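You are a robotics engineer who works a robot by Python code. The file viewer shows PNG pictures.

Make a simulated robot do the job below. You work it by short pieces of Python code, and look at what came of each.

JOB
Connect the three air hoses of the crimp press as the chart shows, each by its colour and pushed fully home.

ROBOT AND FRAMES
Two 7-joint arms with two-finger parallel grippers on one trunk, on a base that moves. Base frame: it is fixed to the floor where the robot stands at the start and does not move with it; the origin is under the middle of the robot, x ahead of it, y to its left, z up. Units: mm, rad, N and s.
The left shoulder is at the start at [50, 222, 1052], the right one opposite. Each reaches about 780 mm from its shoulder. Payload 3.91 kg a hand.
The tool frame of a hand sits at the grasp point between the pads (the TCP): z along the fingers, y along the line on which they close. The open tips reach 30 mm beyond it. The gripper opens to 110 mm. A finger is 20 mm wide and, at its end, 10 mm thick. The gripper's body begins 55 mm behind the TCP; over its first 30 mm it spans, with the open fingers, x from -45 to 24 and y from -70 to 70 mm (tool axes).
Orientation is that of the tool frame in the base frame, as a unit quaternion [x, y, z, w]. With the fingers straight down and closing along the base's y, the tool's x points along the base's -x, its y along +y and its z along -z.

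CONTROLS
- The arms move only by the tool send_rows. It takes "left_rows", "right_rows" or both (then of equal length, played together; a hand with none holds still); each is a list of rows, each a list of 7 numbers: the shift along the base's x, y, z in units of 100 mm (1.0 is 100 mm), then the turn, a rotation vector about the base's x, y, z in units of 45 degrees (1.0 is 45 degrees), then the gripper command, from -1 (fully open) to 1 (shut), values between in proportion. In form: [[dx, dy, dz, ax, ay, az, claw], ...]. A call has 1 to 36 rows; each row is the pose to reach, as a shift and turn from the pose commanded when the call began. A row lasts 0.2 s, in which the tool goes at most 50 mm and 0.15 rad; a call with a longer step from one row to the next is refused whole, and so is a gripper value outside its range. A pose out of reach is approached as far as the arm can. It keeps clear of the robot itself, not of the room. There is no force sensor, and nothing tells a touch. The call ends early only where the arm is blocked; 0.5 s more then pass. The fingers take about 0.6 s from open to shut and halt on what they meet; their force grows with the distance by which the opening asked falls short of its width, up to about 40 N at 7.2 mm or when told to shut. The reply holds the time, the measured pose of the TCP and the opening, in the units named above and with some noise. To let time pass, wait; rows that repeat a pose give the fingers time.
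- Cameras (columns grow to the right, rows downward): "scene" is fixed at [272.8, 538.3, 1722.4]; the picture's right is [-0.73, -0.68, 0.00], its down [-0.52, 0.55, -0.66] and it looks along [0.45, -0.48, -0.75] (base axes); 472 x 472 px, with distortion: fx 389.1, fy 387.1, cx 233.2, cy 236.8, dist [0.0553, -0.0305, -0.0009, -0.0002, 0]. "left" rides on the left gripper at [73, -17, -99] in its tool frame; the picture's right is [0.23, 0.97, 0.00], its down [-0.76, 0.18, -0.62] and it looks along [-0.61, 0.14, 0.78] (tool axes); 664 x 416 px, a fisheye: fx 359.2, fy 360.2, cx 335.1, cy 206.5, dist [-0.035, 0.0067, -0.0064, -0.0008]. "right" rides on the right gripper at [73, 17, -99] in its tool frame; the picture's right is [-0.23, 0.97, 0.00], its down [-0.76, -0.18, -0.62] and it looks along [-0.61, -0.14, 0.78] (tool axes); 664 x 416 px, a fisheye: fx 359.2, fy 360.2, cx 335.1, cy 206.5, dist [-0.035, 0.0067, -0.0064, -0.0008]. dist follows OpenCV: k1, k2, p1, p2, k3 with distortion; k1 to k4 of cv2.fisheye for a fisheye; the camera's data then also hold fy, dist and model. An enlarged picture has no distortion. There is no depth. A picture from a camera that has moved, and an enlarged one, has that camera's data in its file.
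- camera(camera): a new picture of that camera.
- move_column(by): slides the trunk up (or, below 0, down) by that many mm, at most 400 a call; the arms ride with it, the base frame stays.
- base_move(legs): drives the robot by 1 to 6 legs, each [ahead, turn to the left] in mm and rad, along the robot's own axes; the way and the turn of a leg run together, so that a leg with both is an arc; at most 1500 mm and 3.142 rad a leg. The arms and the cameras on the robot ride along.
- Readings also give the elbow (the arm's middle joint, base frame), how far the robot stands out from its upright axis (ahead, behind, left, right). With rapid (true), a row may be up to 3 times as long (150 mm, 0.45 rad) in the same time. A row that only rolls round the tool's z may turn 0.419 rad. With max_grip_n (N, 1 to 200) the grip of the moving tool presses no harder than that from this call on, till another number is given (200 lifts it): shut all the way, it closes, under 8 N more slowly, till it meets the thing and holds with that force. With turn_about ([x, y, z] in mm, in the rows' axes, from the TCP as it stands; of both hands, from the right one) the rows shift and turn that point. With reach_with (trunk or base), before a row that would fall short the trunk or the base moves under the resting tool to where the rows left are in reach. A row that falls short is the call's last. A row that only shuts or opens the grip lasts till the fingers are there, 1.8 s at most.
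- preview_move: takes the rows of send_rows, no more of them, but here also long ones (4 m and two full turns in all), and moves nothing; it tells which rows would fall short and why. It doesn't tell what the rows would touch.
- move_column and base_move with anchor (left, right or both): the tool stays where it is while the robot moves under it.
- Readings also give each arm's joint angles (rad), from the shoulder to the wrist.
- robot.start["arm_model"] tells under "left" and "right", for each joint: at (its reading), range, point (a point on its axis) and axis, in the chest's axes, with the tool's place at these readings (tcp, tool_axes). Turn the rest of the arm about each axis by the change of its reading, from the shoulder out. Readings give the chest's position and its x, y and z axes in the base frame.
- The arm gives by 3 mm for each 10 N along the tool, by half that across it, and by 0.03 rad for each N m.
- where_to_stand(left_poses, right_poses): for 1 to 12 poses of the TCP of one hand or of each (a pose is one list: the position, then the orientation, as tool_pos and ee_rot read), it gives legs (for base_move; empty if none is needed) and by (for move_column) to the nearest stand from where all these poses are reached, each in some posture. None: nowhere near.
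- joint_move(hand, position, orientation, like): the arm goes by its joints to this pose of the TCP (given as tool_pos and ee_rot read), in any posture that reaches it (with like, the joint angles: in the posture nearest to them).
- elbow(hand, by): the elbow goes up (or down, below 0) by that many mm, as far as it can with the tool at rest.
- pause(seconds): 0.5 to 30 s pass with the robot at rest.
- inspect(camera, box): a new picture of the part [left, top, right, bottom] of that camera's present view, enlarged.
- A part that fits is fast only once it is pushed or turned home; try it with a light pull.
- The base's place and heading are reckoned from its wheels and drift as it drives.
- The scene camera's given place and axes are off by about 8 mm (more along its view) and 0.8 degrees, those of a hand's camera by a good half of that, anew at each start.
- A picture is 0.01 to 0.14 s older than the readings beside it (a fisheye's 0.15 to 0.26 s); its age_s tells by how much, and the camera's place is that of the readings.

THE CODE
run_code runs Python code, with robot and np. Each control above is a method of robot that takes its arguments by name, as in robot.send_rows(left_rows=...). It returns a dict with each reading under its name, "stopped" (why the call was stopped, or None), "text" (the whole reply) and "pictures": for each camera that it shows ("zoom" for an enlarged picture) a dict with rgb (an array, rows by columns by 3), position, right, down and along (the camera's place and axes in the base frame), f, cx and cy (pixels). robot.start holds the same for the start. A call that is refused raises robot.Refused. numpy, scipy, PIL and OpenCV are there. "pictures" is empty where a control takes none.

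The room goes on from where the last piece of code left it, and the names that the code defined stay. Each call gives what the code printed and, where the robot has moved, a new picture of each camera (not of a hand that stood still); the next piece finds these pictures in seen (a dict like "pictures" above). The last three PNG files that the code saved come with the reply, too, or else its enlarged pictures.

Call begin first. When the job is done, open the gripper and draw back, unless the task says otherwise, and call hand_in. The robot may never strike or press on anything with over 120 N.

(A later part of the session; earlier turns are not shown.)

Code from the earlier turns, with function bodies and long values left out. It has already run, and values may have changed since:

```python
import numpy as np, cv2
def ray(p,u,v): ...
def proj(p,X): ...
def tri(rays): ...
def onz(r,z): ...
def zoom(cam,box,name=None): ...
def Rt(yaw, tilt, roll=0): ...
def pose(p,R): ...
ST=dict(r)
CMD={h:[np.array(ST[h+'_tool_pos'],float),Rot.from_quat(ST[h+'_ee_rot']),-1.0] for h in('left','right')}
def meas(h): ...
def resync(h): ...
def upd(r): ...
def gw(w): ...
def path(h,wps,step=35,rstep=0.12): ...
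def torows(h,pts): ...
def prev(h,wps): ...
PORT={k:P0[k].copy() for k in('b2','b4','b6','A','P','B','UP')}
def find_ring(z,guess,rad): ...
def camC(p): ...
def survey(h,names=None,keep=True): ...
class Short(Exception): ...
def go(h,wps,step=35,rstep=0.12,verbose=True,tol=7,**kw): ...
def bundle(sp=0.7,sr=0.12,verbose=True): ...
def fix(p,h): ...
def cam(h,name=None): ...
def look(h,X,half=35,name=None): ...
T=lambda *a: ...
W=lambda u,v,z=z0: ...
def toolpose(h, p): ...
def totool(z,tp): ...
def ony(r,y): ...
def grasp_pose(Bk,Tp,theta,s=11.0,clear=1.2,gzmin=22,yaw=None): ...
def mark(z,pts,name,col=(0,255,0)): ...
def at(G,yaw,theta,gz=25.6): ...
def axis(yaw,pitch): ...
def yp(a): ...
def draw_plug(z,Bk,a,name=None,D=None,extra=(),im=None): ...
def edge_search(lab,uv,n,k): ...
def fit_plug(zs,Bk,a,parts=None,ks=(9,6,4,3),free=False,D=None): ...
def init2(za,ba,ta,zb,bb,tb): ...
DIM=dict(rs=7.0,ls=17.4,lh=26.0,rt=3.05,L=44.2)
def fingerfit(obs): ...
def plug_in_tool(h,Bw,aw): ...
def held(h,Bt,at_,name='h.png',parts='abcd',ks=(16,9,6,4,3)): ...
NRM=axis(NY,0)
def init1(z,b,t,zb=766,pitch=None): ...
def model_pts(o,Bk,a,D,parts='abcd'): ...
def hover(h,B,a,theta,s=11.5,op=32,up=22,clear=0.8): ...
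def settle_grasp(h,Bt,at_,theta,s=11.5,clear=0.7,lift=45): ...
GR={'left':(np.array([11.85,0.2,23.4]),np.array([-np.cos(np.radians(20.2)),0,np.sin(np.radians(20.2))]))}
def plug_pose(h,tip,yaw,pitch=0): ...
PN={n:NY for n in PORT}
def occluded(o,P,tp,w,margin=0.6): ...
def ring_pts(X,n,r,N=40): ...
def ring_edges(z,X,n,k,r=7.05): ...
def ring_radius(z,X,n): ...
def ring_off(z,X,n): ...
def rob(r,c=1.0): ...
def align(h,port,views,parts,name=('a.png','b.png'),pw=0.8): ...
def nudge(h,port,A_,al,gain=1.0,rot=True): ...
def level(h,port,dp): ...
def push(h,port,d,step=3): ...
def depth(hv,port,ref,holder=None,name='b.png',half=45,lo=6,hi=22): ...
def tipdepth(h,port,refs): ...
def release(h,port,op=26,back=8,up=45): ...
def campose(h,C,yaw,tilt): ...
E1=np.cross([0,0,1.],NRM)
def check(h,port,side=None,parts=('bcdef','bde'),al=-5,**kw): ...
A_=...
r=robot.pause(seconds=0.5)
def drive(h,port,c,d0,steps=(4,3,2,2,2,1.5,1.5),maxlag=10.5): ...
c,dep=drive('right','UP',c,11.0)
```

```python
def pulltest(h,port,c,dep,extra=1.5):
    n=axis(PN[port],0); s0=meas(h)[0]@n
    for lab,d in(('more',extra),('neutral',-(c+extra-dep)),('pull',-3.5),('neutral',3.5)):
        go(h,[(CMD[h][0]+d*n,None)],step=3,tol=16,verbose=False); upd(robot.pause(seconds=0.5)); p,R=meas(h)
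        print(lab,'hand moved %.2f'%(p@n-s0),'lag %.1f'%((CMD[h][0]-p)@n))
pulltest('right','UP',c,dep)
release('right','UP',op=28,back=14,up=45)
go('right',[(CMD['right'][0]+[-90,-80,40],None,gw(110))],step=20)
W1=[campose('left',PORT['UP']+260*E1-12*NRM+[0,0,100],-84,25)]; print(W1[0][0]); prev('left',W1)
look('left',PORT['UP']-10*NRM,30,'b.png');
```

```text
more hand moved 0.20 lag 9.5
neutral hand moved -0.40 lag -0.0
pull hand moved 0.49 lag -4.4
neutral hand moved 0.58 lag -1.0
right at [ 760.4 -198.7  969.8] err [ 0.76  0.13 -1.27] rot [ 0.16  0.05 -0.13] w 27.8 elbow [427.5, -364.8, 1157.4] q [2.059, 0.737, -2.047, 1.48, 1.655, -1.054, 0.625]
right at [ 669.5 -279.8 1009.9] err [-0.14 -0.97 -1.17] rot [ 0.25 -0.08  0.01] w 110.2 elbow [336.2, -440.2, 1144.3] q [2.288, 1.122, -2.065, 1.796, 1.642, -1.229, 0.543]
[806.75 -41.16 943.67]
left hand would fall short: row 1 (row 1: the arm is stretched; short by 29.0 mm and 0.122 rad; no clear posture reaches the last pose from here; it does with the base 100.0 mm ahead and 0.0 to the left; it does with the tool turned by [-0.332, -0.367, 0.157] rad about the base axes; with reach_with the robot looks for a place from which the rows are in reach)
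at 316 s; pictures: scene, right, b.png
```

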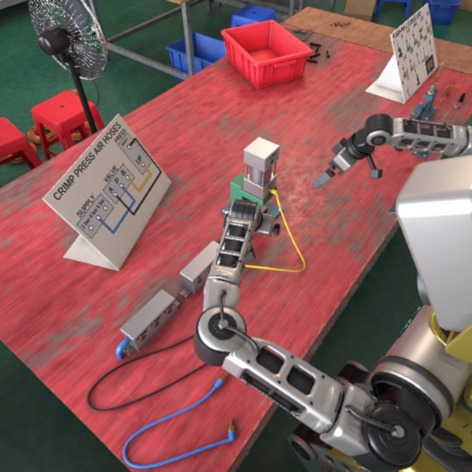

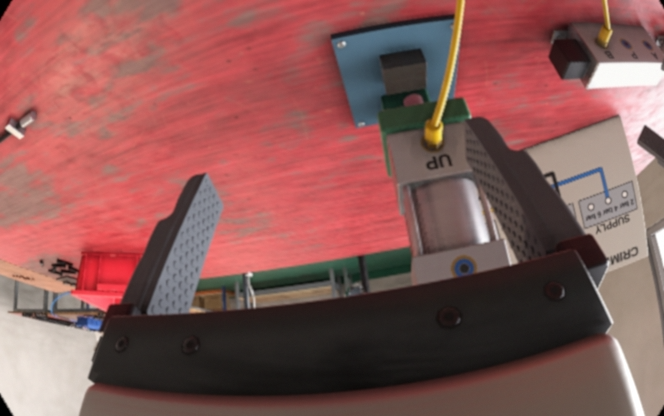

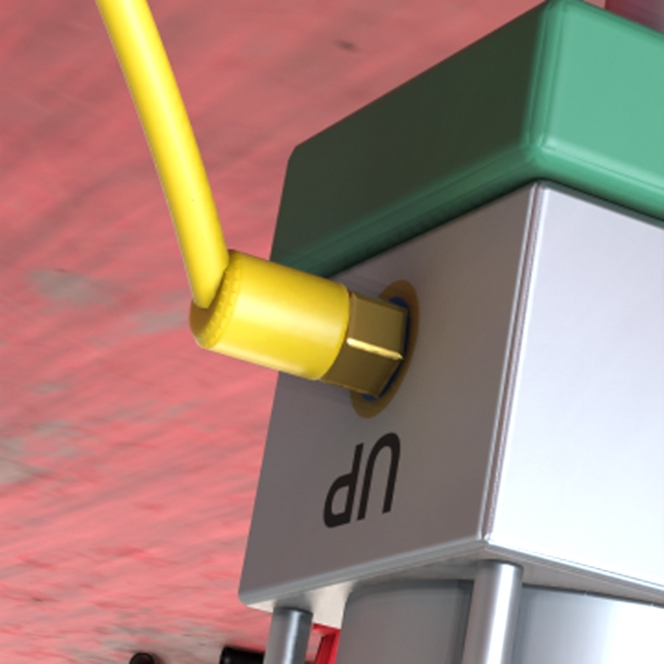

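```python
W1=[campose('left',PORT['UP']+400*E1-22*NRM+[0,0,70],-84,33)]; print(W1[0][0]); prev('left',W1)
go('left',[(np.array([740,60,955.]),Rt(-70,34))]+W1,step=20); robot.pause(seconds=0.7)
z=look('left',PORT['UP']-10*NRM,25,'a.png'); print((z['position']-PORT['UP'])@NRM, z['f']/((PORT['UP']-z['position'])@z['along']))
```

```text
[783.38  90.23 929.27]
every row is in reach
left at [783.7  91.9 931.3] err [0.32 1.67 2.03] rot [-0.16  0.28 -0.17] w 109.9 elbow [510.7, 314.9, 1067.0] q [1.597, 0.234, -1.48, 0.738, 2.0, -1.333, -1.002]
-23.21502960407603 6.1951273780769
at 318 s; pictures: scene, left, a.png
```

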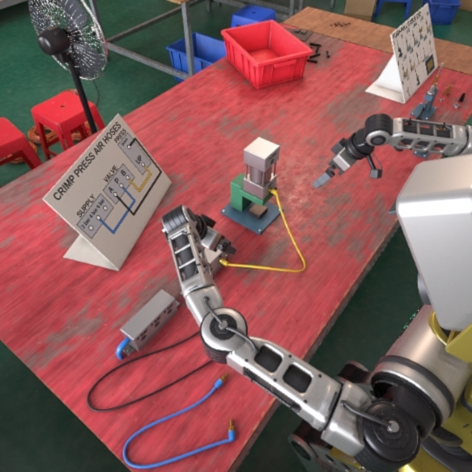

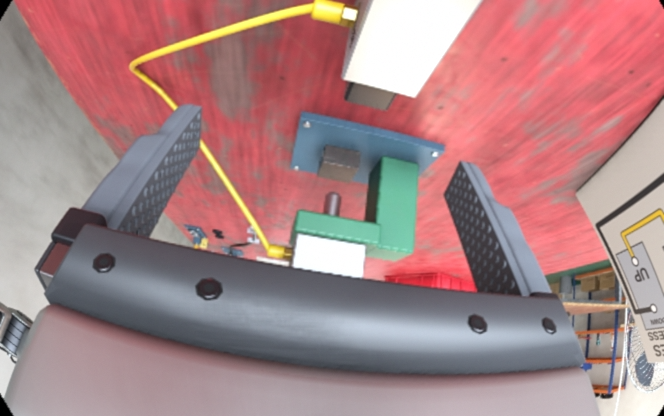

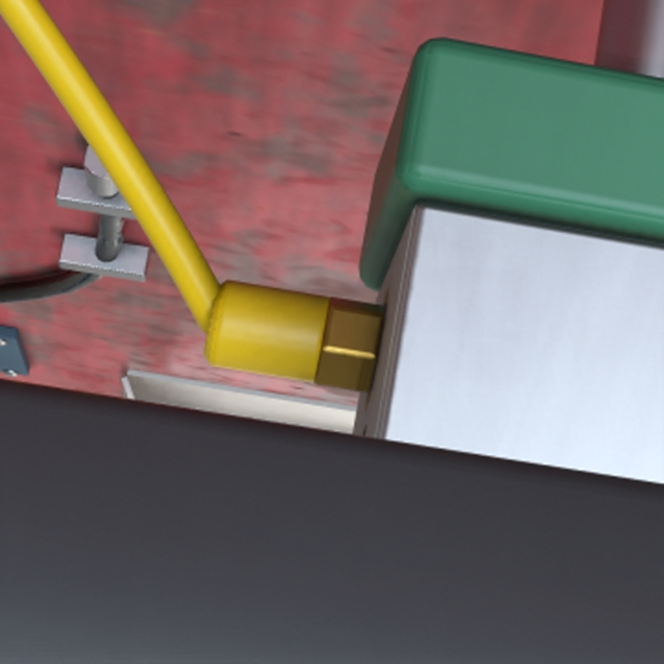

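```python
go('left',[(np.array([700,180,930.]),Rt(-70,15)),at([620,215,850],-70,-5)],step=25); robot.pause(seconds=0.7)
zk2=look('left',[578,225,768],40,'a.png'); zk1=look('left',[668,205,768],40,'b.png')
```

```text
left at [620.6 214.1 877.6] err [-0.16  1.2   2.1 ] rot [ 0.2  -0.1  -0.12] w 109.9 elbow [462.5, 433.3, 1106.7] q [1.803, 0.653, -1.84, 1.719, 1.716, -1.508, -0.194]
at 321 s; pictures: scene, left, a.png, b.png
```

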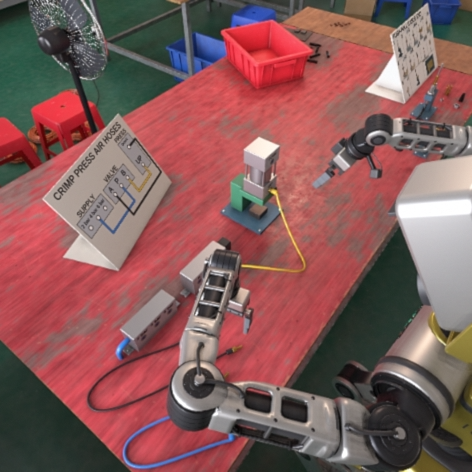

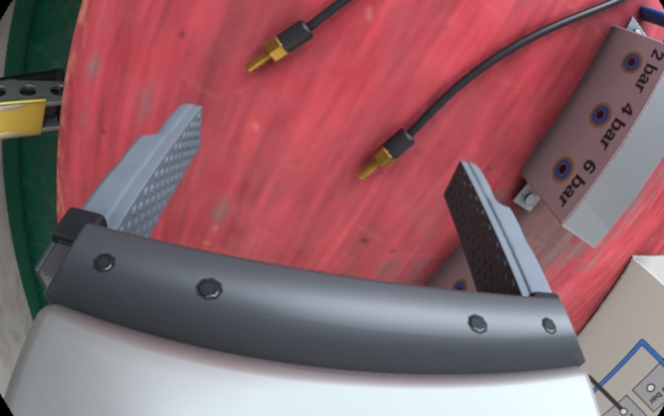

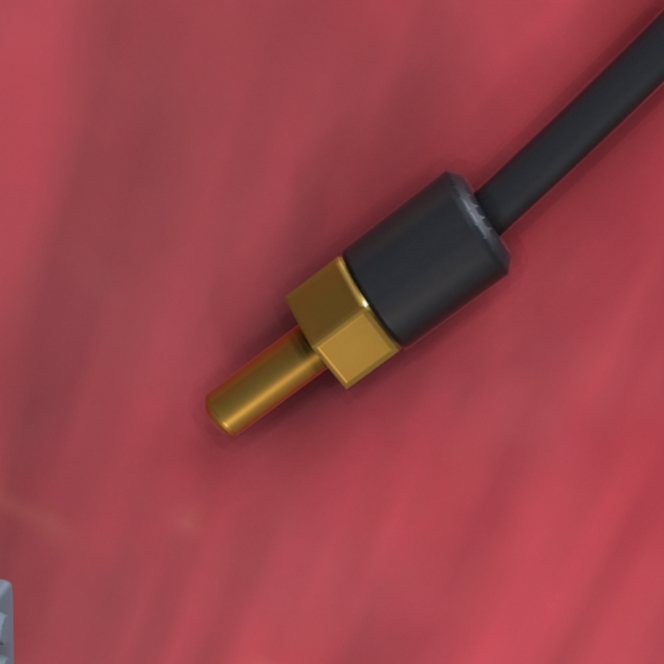

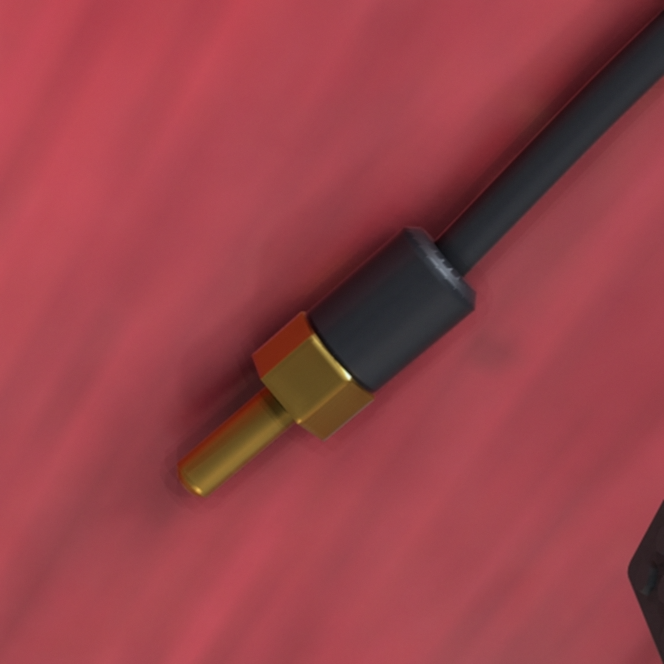

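```python
B,a=init1(zk1,(447,263),(188,485),pitch=3); K1=fit_plug([zk1],B,a,ks=(14,9,6,4,3))[:2]
B,a=init1(zk2,(486,218),(216,420),pitch=6); K2=fit_plug([zk2],B,a,ks=(14,9,6,4,3))[:2]
draw_plug(zk1,*K1,'c.png')
pg,Rg=grasp_pose(K2[0],K2[0]+K2[1],10,s=13); prev('left',[(pg+[0,0,65],Rg),(pg,Rg)])
B2,a2,Bt,at_,gz,pg=hover('left',*K2,10,s=13,op=30)
Bt,at_=settle_grasp('left',Bt,at_,10,s=13,clear=2.2)
```

```text
fit back [679.21 219.72 755.99] tip [667.67 177.35 761.02] yaw,pitch [-105.24    6.53] med res 0.05 off [] {}
fit back [583.81 243.68 756.85] tip [565.55 203.66 761.16] yaw,pitch [-114.53    5.59] med res 0.42 off [] {}
yaw -114.5 pitch 5.6 G [578.44 231.91 758.12] gz 33.9
every row is in reach
yaw -114.5 pitch 5.6 G [578.44 231.91 758.12] gz 33.5
left at [582.4 238.  814.1] err [1.55 0.81 1.02] rot [0.07 0.14 0.02] w 29.7 elbow [420.6, 488.7, 1061.9] q [1.639, 0.902, -1.841, 1.871, 1.705, -1.265, -1.073]
fit back [583.74 245.28 758.41] tip [565.17 206.25 767.65] yaw,pitch [-115.45   12.06] med res 0.09 off [] {}
in tool: back [17.19  0.95 53.6 ] G [ 5.7   0.76 53.2 ] axis [-1.   -0.02 -0.03] tau -2.0
gz 24.381889123638327
left at [580.4 237.7 791. ] err [-0.76  1.59  3.98] rot [0.13 0.05 0.18] w 29.7 elbow [421.7, 488.8, 1051.5] q [1.59, 0.887, -1.854, 1.85, 1.665, -1.223, -1.075]
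fit back [582.74 241.84 761.53] tip [564.37 201.76 764.69] yaw,pitch [-114.62    4.1 ] med res 0.32 off [] {}
in tool: back [10.19 -0.04 29.69] G [-1.25 -0.06 30.86] axis [-0.99 -0.    0.1 ] tau 5.8
clock: 326.2
left_tool_pos: [580.5, 237.3, 790.9]
left_ee_rot: [0.838, 0.54, -0.068, 0.044]
left_width: 30.2
left_joint angles: [1.59, 0.881, -1.854, 1.854, 1.653, -1.229, -1.061]
left_elbow: [423.4, 484.5, 1054.2]
right_tool_pos: [670.1, -278.6, 1010.9]
right_ee_rot: [-0.049, 0.967, 0.014, 0.249]
right_width: 110.2
right_joint angles: [2.306, 1.115, -2.091, 1.796, 1.649, -1.216, 0.545]
right_elbow: [333.1, -435.1, 1146.1]
left joints allow a turn about the tool's z of: [1.92, -4.014]
trunk travel left (down, up): [-297.0, 185.0]
robot x, y, heading: [169.9, 46.5, -0.004]
stands out: [530.0, 293.0, 508.0, 551.0]
chest position: [168.6, 44.5, 1056.0]
chest axes: [[1.0, -0.0009, 0.0013], [0.0009, 1.0, 0.0], [-0.0013, 0.0, 1.0]]
err [0.99 4.67 9.93] 0.7219130135078229
Traceback (most recent call last):
  File "code70", line 7, in <module>
    Bt,at_=settle_grasp('left',Bt,at_,10,s=13,clear=2.2)
           ~~~~~~~~~~~~^^^^^^^^^^^^^^^^^^^^^^^^^^^^^^^^^
  File "code45", line 8, in settle_grasp
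    go(h,[(p1+[0,0,5],None),(p1,None)] if it==0 else [(p1,None)],step=10); robot.pause(seconds=0.5)
    ~~^^^^^^^^^^^^^^^^^^^^^^^^^^^^^^^^^^^^^^^^^^^^^^^^^^^^^^^^^^^^^^^^^^^
  File "code12", line 13, in go
    print(r['text']); print('err',p-CMD[h][0],ea); resync(h); raise Short(str(r['stopped']))
                                                              ^^^^^^^^^^^^^^^^^^^^^^^^^^^^^^
Short: None
at 326 s; pictures: scene, left, c.png, b.png, a.png
```

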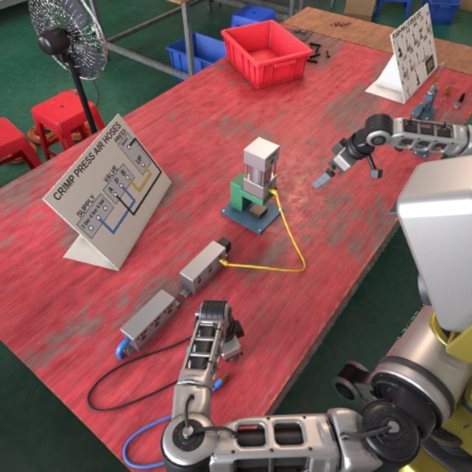

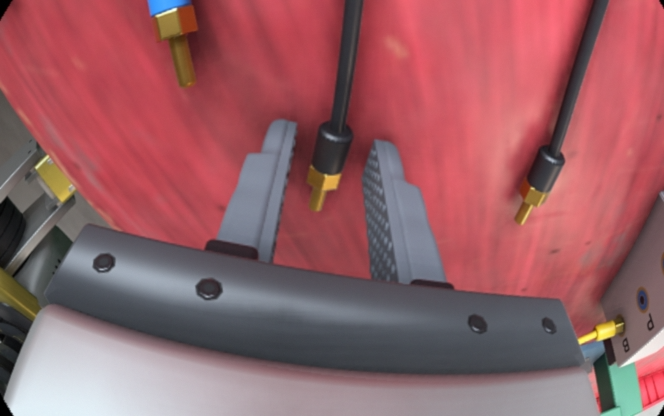

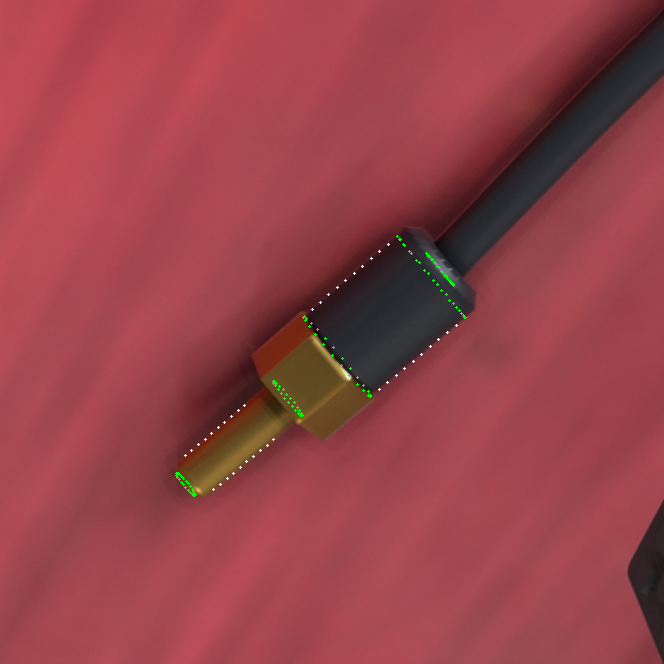

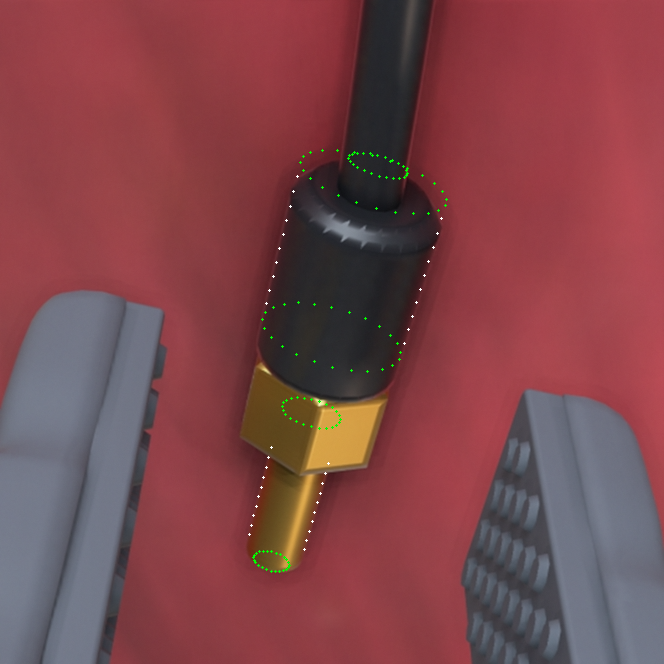

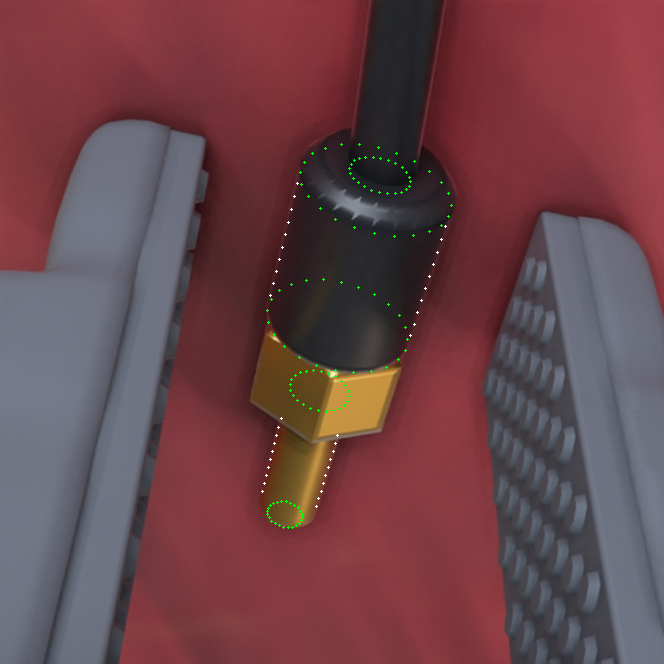

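```python
r=robot.send_rows(left_rows=[[0,0,0.10,0,0,0,gw(30)],[0,0,0.20,0,0,0,gw(30)],[0,0,0.28,0,0,0,gw(30)]]); upd(robot.pause(seconds=0.7)); resync('left'); print(meas('left')[0])
DIM0=dict(DIM)
z=look('left',[574,222,767],32)
for rs in(7.0,6.85,6.7,6.55):
    D=dict(DIM,rs=rs); print(rs); B,a,_,_=fit_plug([z],np.array([583.5,242.5,765.7]),axis(-114.6,3),parts=['abcdf'],ks=(22,14,9,6,4,3),D=D)
    fit_plug([zk1],np.array([676.8,223,765.7]),axis(-105.2,3),ks=(22,14,9,6,4,3),D=D)
D=dict(DIM,rs=6.75); B,a,_,_=fit_plug([z],np.array([583.5,242.5,765.7]),axis(-114.6,3),parts=['abcdf'],ks=(22,14,9,6,4,3),D=D); draw_plug(z,B,a,'a.png',D=D);
```

```text
[579.  232.8 809.4]
7.0
fit back [582.17 244.93 764.81] tip [563.65 204.85 766.82] yaw,pitch [-114.8    2.6] med res 0.35 off [] {}
fit back [679.25 219.68 755.9 ] tip [667.67 177.33 761.  ] yaw,pitch [-105.28    6.63] med res 0.06 off [] {}
6.85
fit back [581.87 244.55 764.32] tip [563.52 204.38 766.32] yaw,pitch [-114.55    2.59] med res 0.1 off [] {}
fit back [677.59 221.1  759.95] tip [666.82 178.36 763.28] yaw,pitch [-104.14    4.33] med res 0.02 off [] {}
6.7
fit back [582.41 246.59 767.36] tip [564.17 206.34 768.42] yaw,pitch [-114.37    1.38] med res 0.38 off [] {}
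fit back [676.06 222.36 763.76] tip [665.99 179.36 765.47] yaw,pitch [-103.19    2.22] med res 0.05 off [] {}
6.55
fit back [583.2  248.64 770.7 ] tip [563.69 208.98 770.22] yaw,pitch [-116.19   -0.62] med res 0.47 off [] {}
fit back [674.14 223.86 768.49] tip [664.93 180.63 768.29] yaw,pitch [-102.02   -0.26] med res 0.1 off [] {}
fit back [582.2  245.86 766.26] tip [563.94 205.63 767.67] yaw,pitch [-114.42    1.84] med res 0.37 off [] {}
at 328 s; pictures: scene, left, a.png
```

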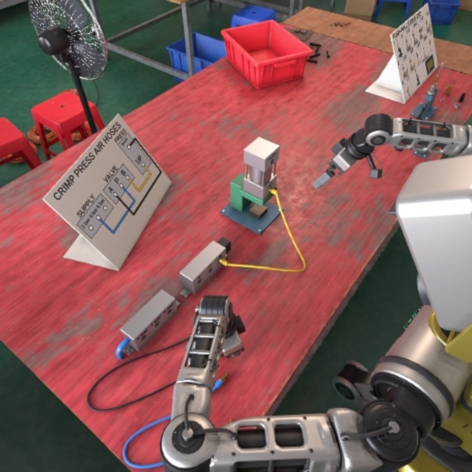

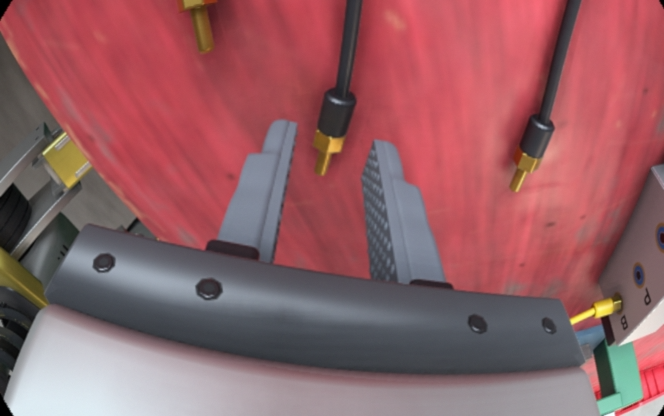

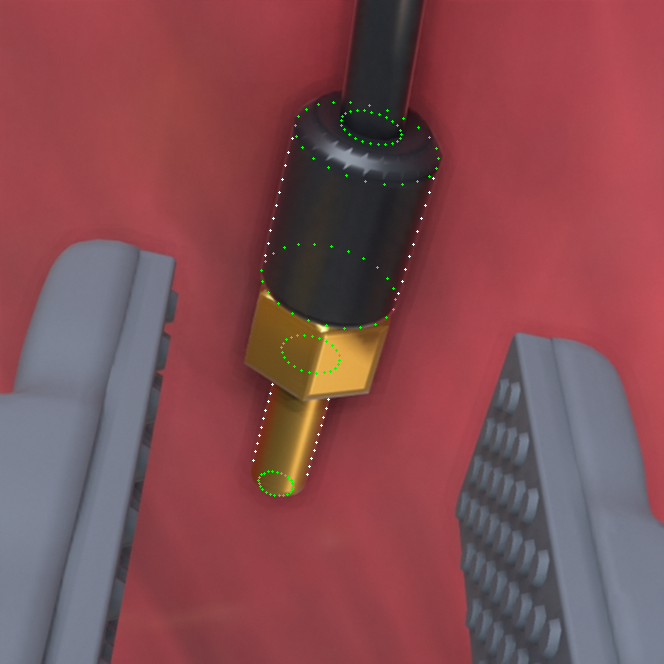

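```python
DIM=dict(DIM0,rs=6.78)
def settle_grasp(h,Bt,at_,theta,s=11.5,clear=0.7,n=2,parts='abcd'):
    pit=theta-np.degrees(np.arcsin(at_[2])); t=np.radians(theta)
    hG=6.7+s*max(0,np.sin(np.radians(pit)))
    gz=max(22,30-(hG-clear-9.6*abs(np.sin(t)))/np.cos(t)); print('gz',gz)
    zmin=759.5+30*np.cos(t)+10*abs(np.sin(t))-1.0
    for it in range(n):
        p0=CMD[h][0].copy(); p1=p0+CMD[h][1].apply(Bt+s*at_-[0,0,gz])+[0,0,3 if it<n-1 else 0]
        if p1[2]<zmin: print('floor',p1[2],zmin); p1[2]=zmin
        go(h,[(p1+[0,0,5],None),(p1,None)] if it==0 else [(p1,None)],step=10); robot.pause(seconds=0.5)
        Bt,at_,z=held(h,Bt-CMD[h][1].inv().apply(p1-p0),at_,'a.png',parts=parts,ks=(22,14,9,6,4,3))
    return Bt,at_
Bt,at_=plug_in_tool('left',B,a)
Bt,at_=settle_grasp('left',Bt,at_,10,s=13,clear=1.5,n=1,parts='abcdf')
go('left',[(None,None,1.0)],max_grip_n=200); robot.pause(seconds=0.5)
go('left',[(CMD['left'][0]+[0,0,12],None),at([585,160,780],-90,10,26.5),at([600,110,778],-65,10,26.5)],step=12,rstep=0.06); robot.pause(seconds=0.6)
zoom('scene',[70,230,310,470],'b.png');
```

```text
in tool: back [20.83 -0.78 41.93] G [ 9.45 -0.74 43.58] axis [-0.99  0.    0.14] tau 8.2
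gz 26.003886003944576
left at [580.3 236.7 791.6] err [-0.01 -0.74  1.1 ] rot [0. 0. 0.] w 29.8 elbow [420.6, 486.9, 1049.3] q [1.578, 0.894, -1.836, 1.854, 1.66, -1.234, -1.075]
fit back [583.46 244.46 765.92] tip [565.16 204.26 767.59] yaw,pitch [-114.47    2.17] med res 0.35 off [] {}
in tool: back [12.81 -0.   24.63] G [ 1.42  0.04 26.22] axis [-0.99  0.    0.14] tau 8.0
left at [580.3 236.8 791.6] err [-0.01 -0.64  1.1 ] rot [0. 0. 0.] w 13.4 elbow [420.6, 486.9, 1049.3] q [1.578, 0.894, -1.836, 1.855, 1.66, -1.234, -1.075]
left at [598.6 115.  804.1] err [0.54 0.83 0.  ] rot [-0.15  0.04  0.16] w 13.4 elbow [484.2, 405.0, 1058.8] q [1.59, 0.552, -1.817, 1.817, 1.503, -1.166, 0.145]
at 335 s; pictures: scene, left, a.png, b.png
```

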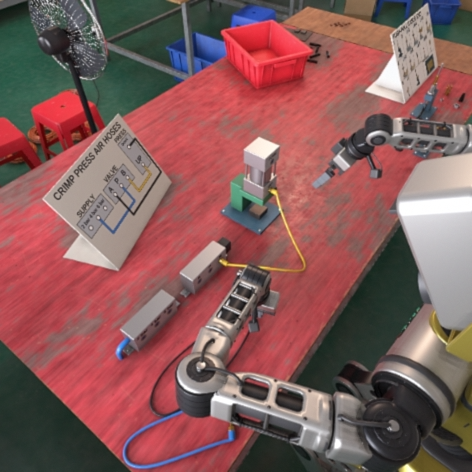

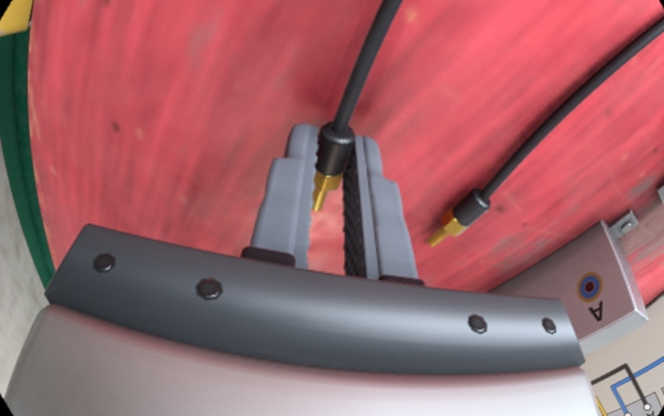

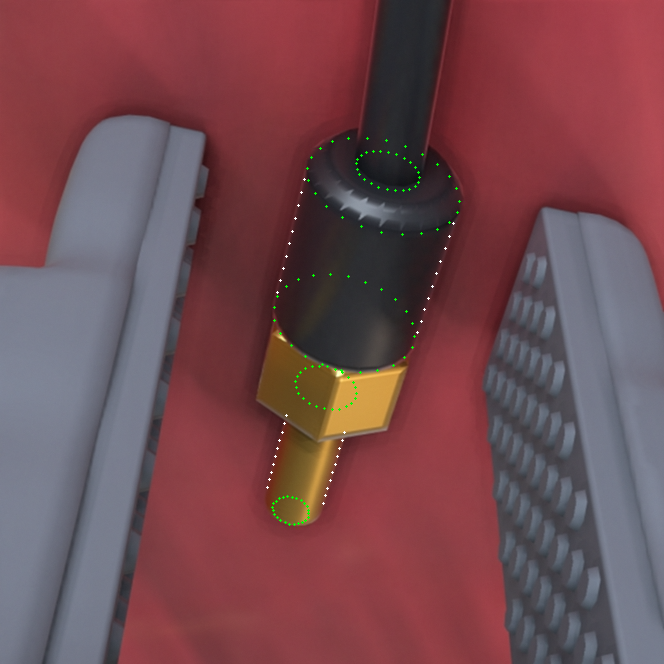

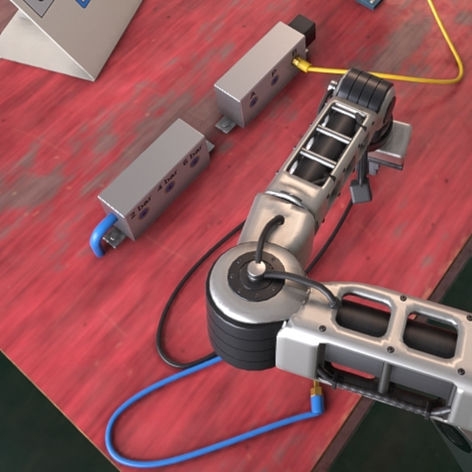

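```python
go('left',[at([600,108,767.5],-65,10,26.5)],step=8)
go('left',[(None,None,gw(18)),(None,None,gw(24)),(None,None,gw(30))]); robot.pause(seconds=0.5)
go('left',[at([600,108,800],-65,10,26.5),at([630,130,860],-65,-5,26.5)+(gw(110),)],step=15); robot.pause(seconds=0.7)
zk2=look('left',[603,100,767],40,'a.png'); cam('left','c.png')
go('left',[at([600,330,960],-75,-10,26.5),at([560,540,1000],-60,0,26.5)],step=30); robot.pause(seconds=0.7)
zoom('scene',[90,240,320,470],'b.png');
```

```text
left at [598.9 111.9 793.2] err [ 0.84 -0.27 -0.4 ] rot [0.01 0.07 0.17] w 13.4 elbow [483.7, 402.6, 1051.7] q [1.569, 0.539, -1.826, 1.805, 1.482, -1.15, 0.15]
left at [598.9 111.8 793.4] err [ 0.84 -0.37 -0.2 ] rot [-0.15  0.04  0.16] w 30.2 elbow [483.7, 402.6, 1051.7] q [1.569, 0.539, -1.826, 1.805, 1.482, -1.15, 0.15]
left at [631.9 127.1 887.3] err [ 0.92 -0.81  0.9 ] rot [-0.06  0.2   0.11] w 110.1 elbow [494.7, 363.0, 1107.4] q [1.772, 0.394, -1.775, 1.546, 1.761, -1.538, -0.012]
left at [ 560.2  540.9 1025.5] err [ 0.2  0.9 -1. ] rot [-0.41 -0.03 -0.16] w 110.1 elbow [297.0, 552.9, 1101.4] q [2.108, 1.34, -1.702, 1.443, 1.653, -1.976, -0.934]
at 345 s; pictures: scene, left, a.png, c.png, b.png
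```

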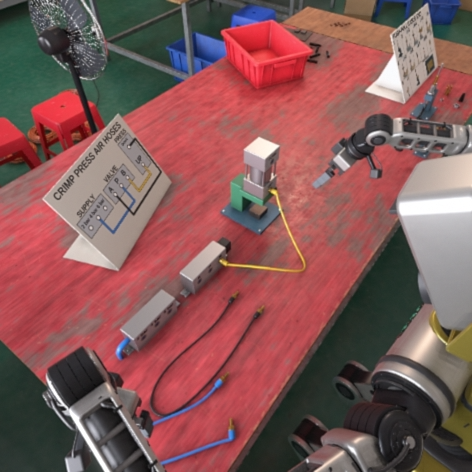

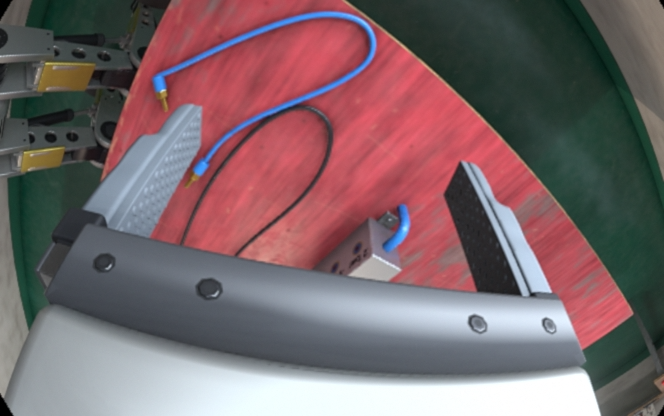

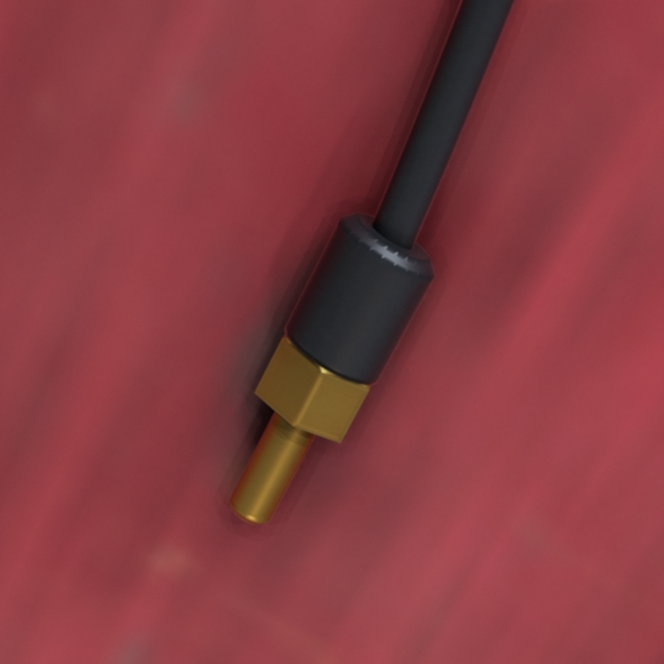

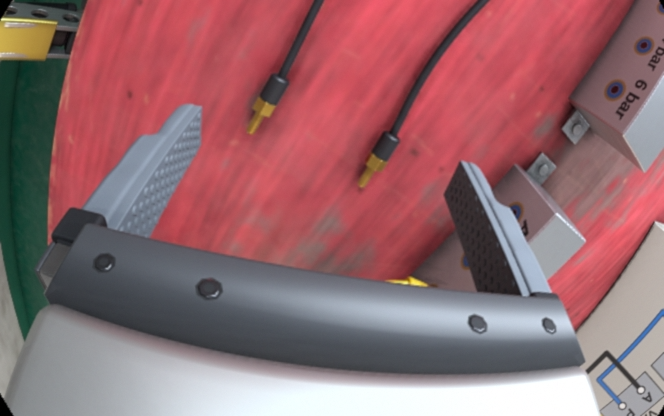

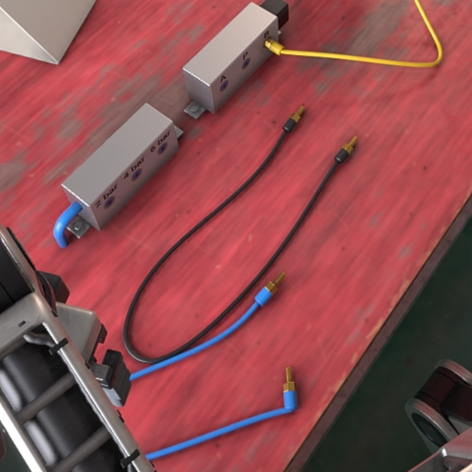

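```python
B,a=init1(zk2,(395,240),(247,517),pitch=2); K2=fit_plug([zk2],B,a,parts=['abcdf'],ks=(14,9,6,4,3))[:2]
go('left',[at([620,330,940],-75,0,26.5),at([670,140,850],-65,-3,26.5)],step=30); robot.pause(seconds=0.7)
zk1=look('left',[678,110,767],40,'a.png')
```

```text
fit back [597.62 115.34 763.96] tip [601.94  71.36 764.43] yaw,pitch [-84.38   0.6 ] med res 0.3 off [] {}
left at [671.1 137.6 876.6] err [ 0.51 -1.14  0.14] rot [-0.36  0.08  0.17] w 110.1 elbow [504.1, 356.8, 1101.1] q [1.744, 0.375, -1.799, 1.384, 1.758, -1.489, -0.152]
at 349 s; pictures: scene, left, a.png
```

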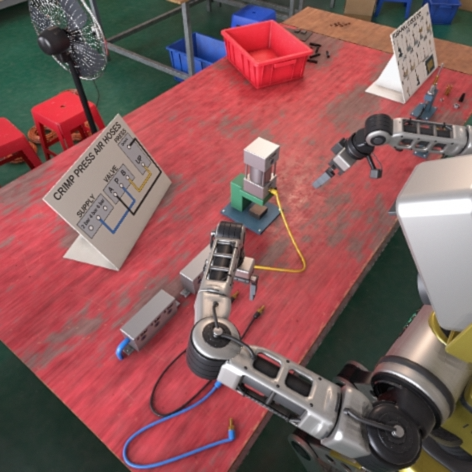

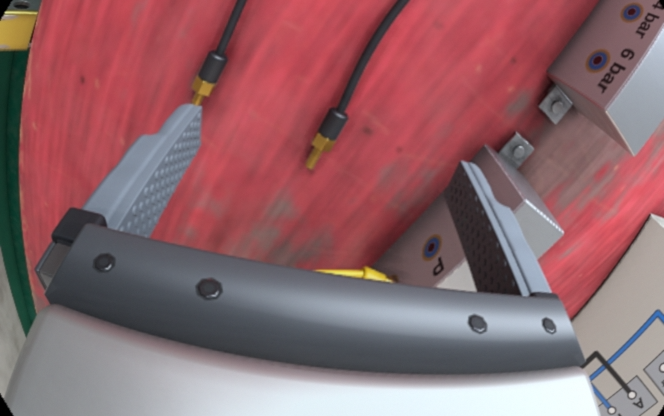

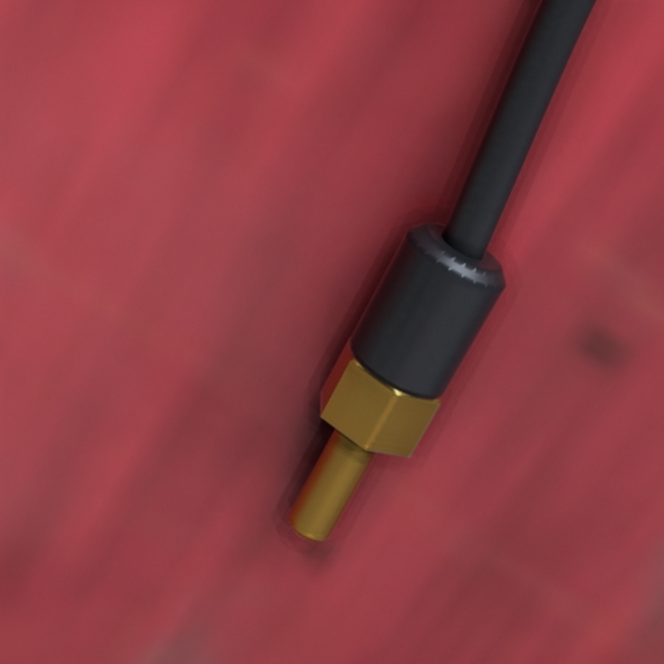

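```python
B,a=init1(zk1,(463,247),(307,535),pitch=2); K1=fit_plug([zk1],B,a,parts=['abcdf'],ks=(14,9,6,4,3))[:2]
K2=(K2[0]+[0,0,765.8-K2[0][2]],K2[1])
pg,Rg=grasp_pose(K2[0],K2[0]+K2[1],20); prev('right',[at([600,-50,950],-30,15),(pg+[0,0,65],Rg),(pg,Rg)])
def hover(h,B,a,theta,s=11.5,op=32,up=22,clear=0.8,parts='abcd'):
    B=B*[1,1,0]+[0,0,765.8]
    pg,Rg=grasp_pose(B,B+a,theta,s=s,clear=clear)
    go(h,[(pg+[0,0,65],Rg,gw(op)),(pg+[0,0,up],Rg)]); robot.pause(seconds=0.6)
    z=look(h,B+20*a,32); B2,a2,_,_=fit_plug([z],B,a,parts=[parts],ks=(26,18,12,9,6,4,3)); draw_plug(z,B2,a2,'b.png')
    Bt,at_=plug_in_tool(h,B2,a2)
    return B2,a2,Bt,at_
B2,a2,Bt,at_=hover('left',*K1,21,s=11,op=30,parts='abcdf')
```

```text
fit back [681.84 129.95 765.71] tip [689.52  86.42 766.41] yaw,pitch [-80.     0.91] med res 0.06 off [] {}
yaw -84.4 pitch 0.6 G [598.69 104.4  765.92] gz 27.6
right hand would fall short: row 2, 3 (row 2: the arm would meet the other arm; short by 38.0 mm and 0.192 rad; the last pose is in reach with the trunk moved by 50.0 mm; with reach_with the robot looks for a place from which the rows are in reach)
yaw -80.0 pitch 0.9 G [683.75 119.12 765.97] gz 27.2
left at [683.2 127.9 812.9] err [ 1.14 -0.82 -0.49] rot [-0.11  0.02 -0.02] w 29.8 elbow [481.3, 406.3, 1042.2] q [1.501, 0.555, -1.703, 1.456, 1.726, -1.077, -0.555]
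fit back [681.52 131.47 767.01] tip [689.26  87.99 768.7 ] yaw,pitch [-79.92   2.2 ] med res 0.4 off [] {}
in tool: back [20.71  0.26 43.02] G [ 9.83  0.31 46.75] axis [-0.95  0.    0.32] tau 18.9
at 351 s; pictures: scene, left, b.png
```

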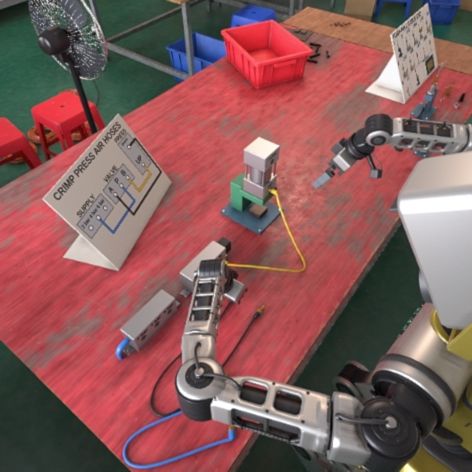

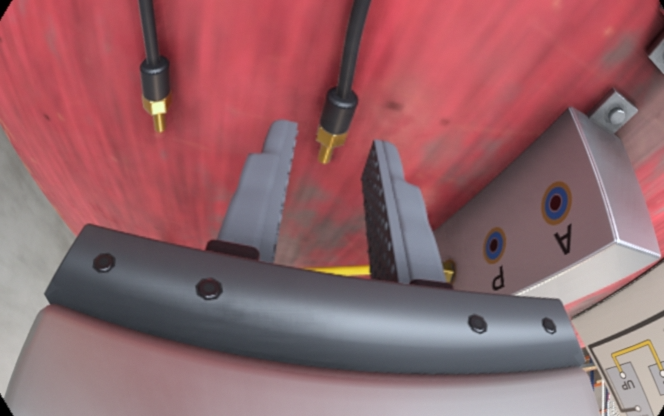

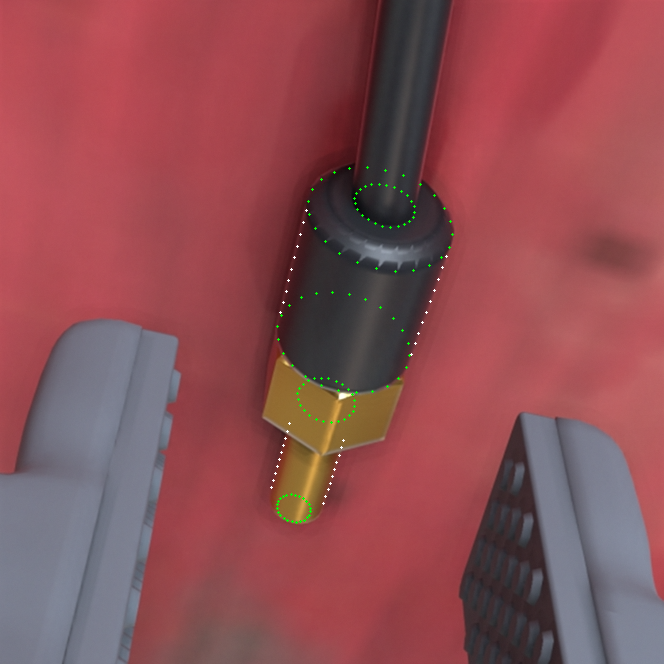

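```python
Bt,at_=settle_grasp('left',Bt,at_,21,s=10.3,clear=1.0,parts='abcdf')
go('left',[(None,None,1.0)],max_grip_n=200); robot.pause(seconds=0.5)
GR['left']=(Bt*[1,0,1],at_*[1,0,1]/np.linalg.norm(at_*[1,0,1]))
go('left',[(CMD['left'][0]+[0,3,40],None)],step=12); robot.pause(seconds=0.6)
held('left',*GR['left'],'c.png',parts='bcdef',ks=(9,6,4,3))
W1=[at([700,150,880],-80,22,27),at([715,200,960],-78,24,27),at([720,260,1030],-75,26,27)]; prev('left',W1)
go('left',W1,step=12); robot.pause(seconds=0.8)
go('right',[at([600,-120,950],0,20)],step=25); robot.pause(seconds=0.6)
zoom('scene',[90,240,320,470],'b.png');
```

```text
gz 27.17707723859103
left at [682.9 132.4 794.9] err [1.12 0.31 0.34] rot [-0.02 -0.08 -0.16] w 29.8 elbow [480.6, 409.0, 1031.5] q [1.466, 0.56, -1.71, 1.447, 1.705, -1.049, -0.569]
fit back [681.71 131.41 766.34] tip [689.48  87.94 768.13] yaw,pitch [-79.87   2.33] med res 0.29 off [] {}
in tool: back [10.06  0.24 27.63] G [-0.83  0.3  31.34] axis [-0.95  0.    0.32] tau 18.8
left at [682.1 131.  793. ] err [-0.15 -0.09  2.08] rot [-0.03  0.08 -0.19] w 29.8 elbow [480.7, 406.2, 1030.1] q [1.461, 0.555, -1.71, 1.44, 1.703, -1.045, -0.572]
fit back [680.96 130.54 765.41] tip [688.69  87.05 767.15] yaw,pitch [-79.92   2.25] med res 0.29 off [] {}
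in tool: back [10.   -0.07 24.59] G [-0.89 -0.01 28.29] axis [-0.95  0.01  0.32] tau 18.8
left at [682.1 131.2 792.9] err [-0.15  0.11  1.98] rot [-0.02 -0.08 -0.16] w 13.5 elbow [480.7, 406.2, 1030.1] q [1.461, 0.555, -1.71, 1.44, 1.703, -1.045, -0.572]
left at [683.5 134.4 830.5] err [ 1.25  0.31 -0.42] rot [-0.   -0.06 -0.09] w 13.5 elbow [478.5, 414.0, 1046.1] q [1.52, 0.579, -1.669, 1.475, 1.733, -1.122, -0.552]
fit back [680.82 135.51 807.74] tip [688.7   92.05 809.34] yaw,pitch [-79.73   2.07] med res 0.42 off [] {}
in tool: back [10.67 -0.35 23.4 ] G [-0.21 -0.24 27.13] axis [-0.95  0.01  0.32] tau 18.9
every row is in reach
left at [ 717.6  269.9 1055.2] err [ 0.66 -1.53  0.93] rot [-0.09  0.31  0.1 ] w 13.5 elbow [441.8, 451.9, 1127.7] q [1.848, 0.735, -1.475, 1.157, 1.995, -1.604, -0.796]
right at [ 590.8 -119.3  975.6] err [-0.44  0.7   1.54] rot [-0.36  0.19  0.05] w 110.2 elbow [400.5, -375.3, 1198.6] q [2.253, 0.775, -2.035, 2.1, 1.667, -1.264, 1.25]
at 365 s; pictures: scene, right, left, a.png, c.png, b.png
```

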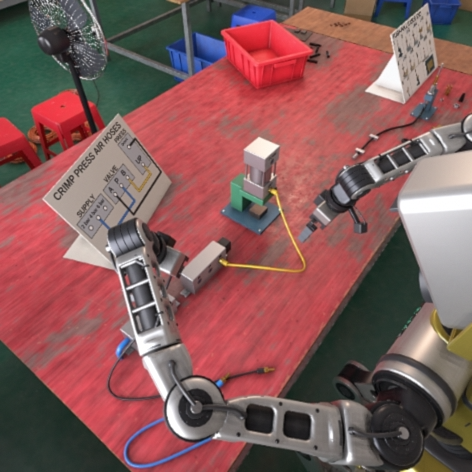

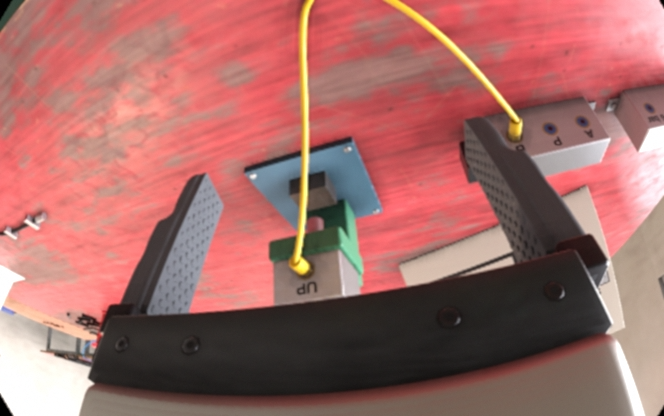

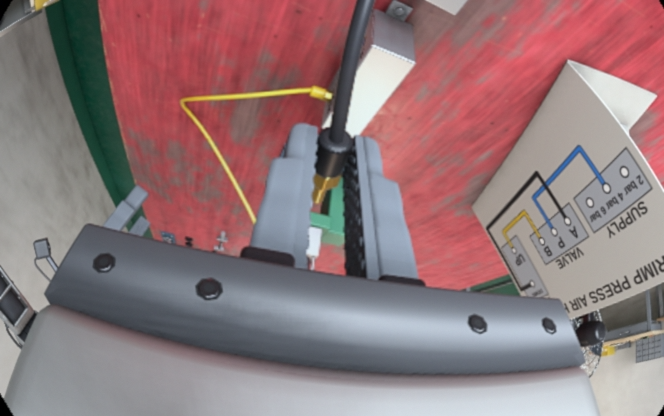

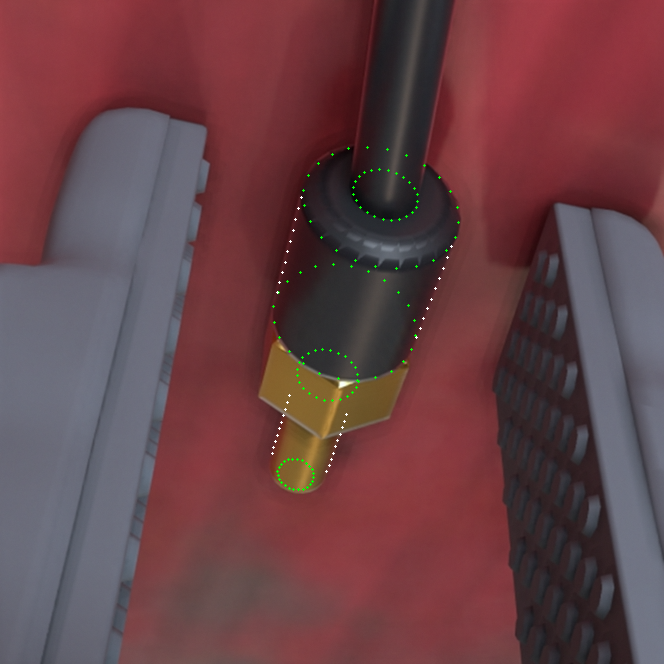

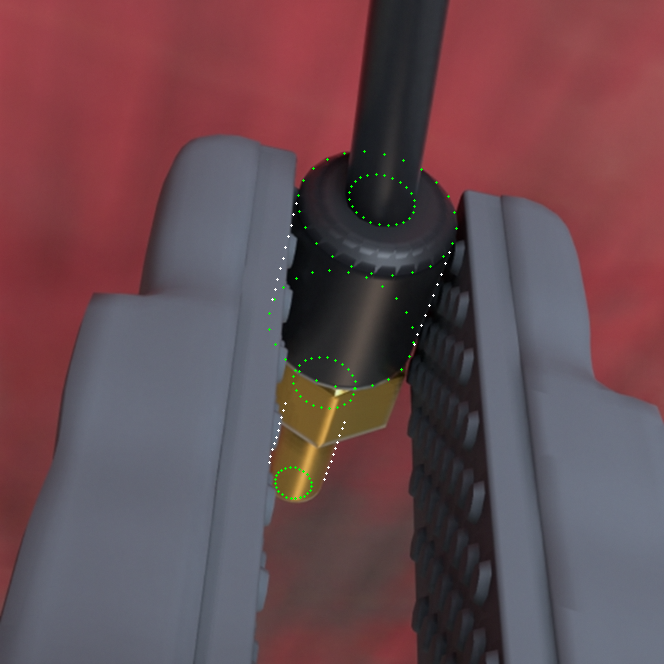

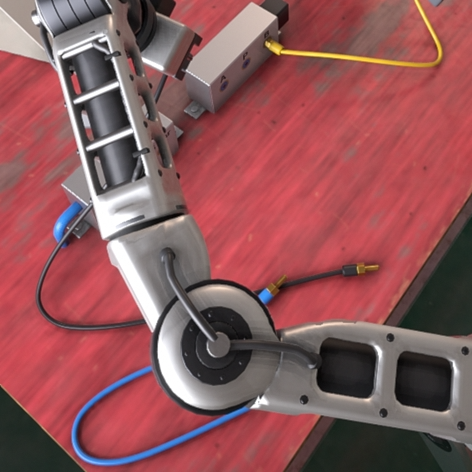

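```python
c0=onz(ray(cam('scene') if False else seen['scene'],266,370),768); print(c0)
W1=[at([540,60,920],30,12),at([505,205,850],50,5)]; prev('right',W1)
go('right',W1,step=25); robot.pause(seconds=0.7)
zk2=look('right',c0+[5,8,0],45,'a.png')
```

```text
[478.35 199.69 768.  ]
every row is in reach
right at [502.6 204.  874.7] err [-0.97  0.71 -0.8 ] rot [-0.07  0.04 -0.05] w 110.2 elbow [489.4, -86.6, 1141.4] q [1.871, -0.246, -1.833, 1.478, 1.843, -1.216, 0.782]
at 369 s; pictures: scene, right, a.png
```

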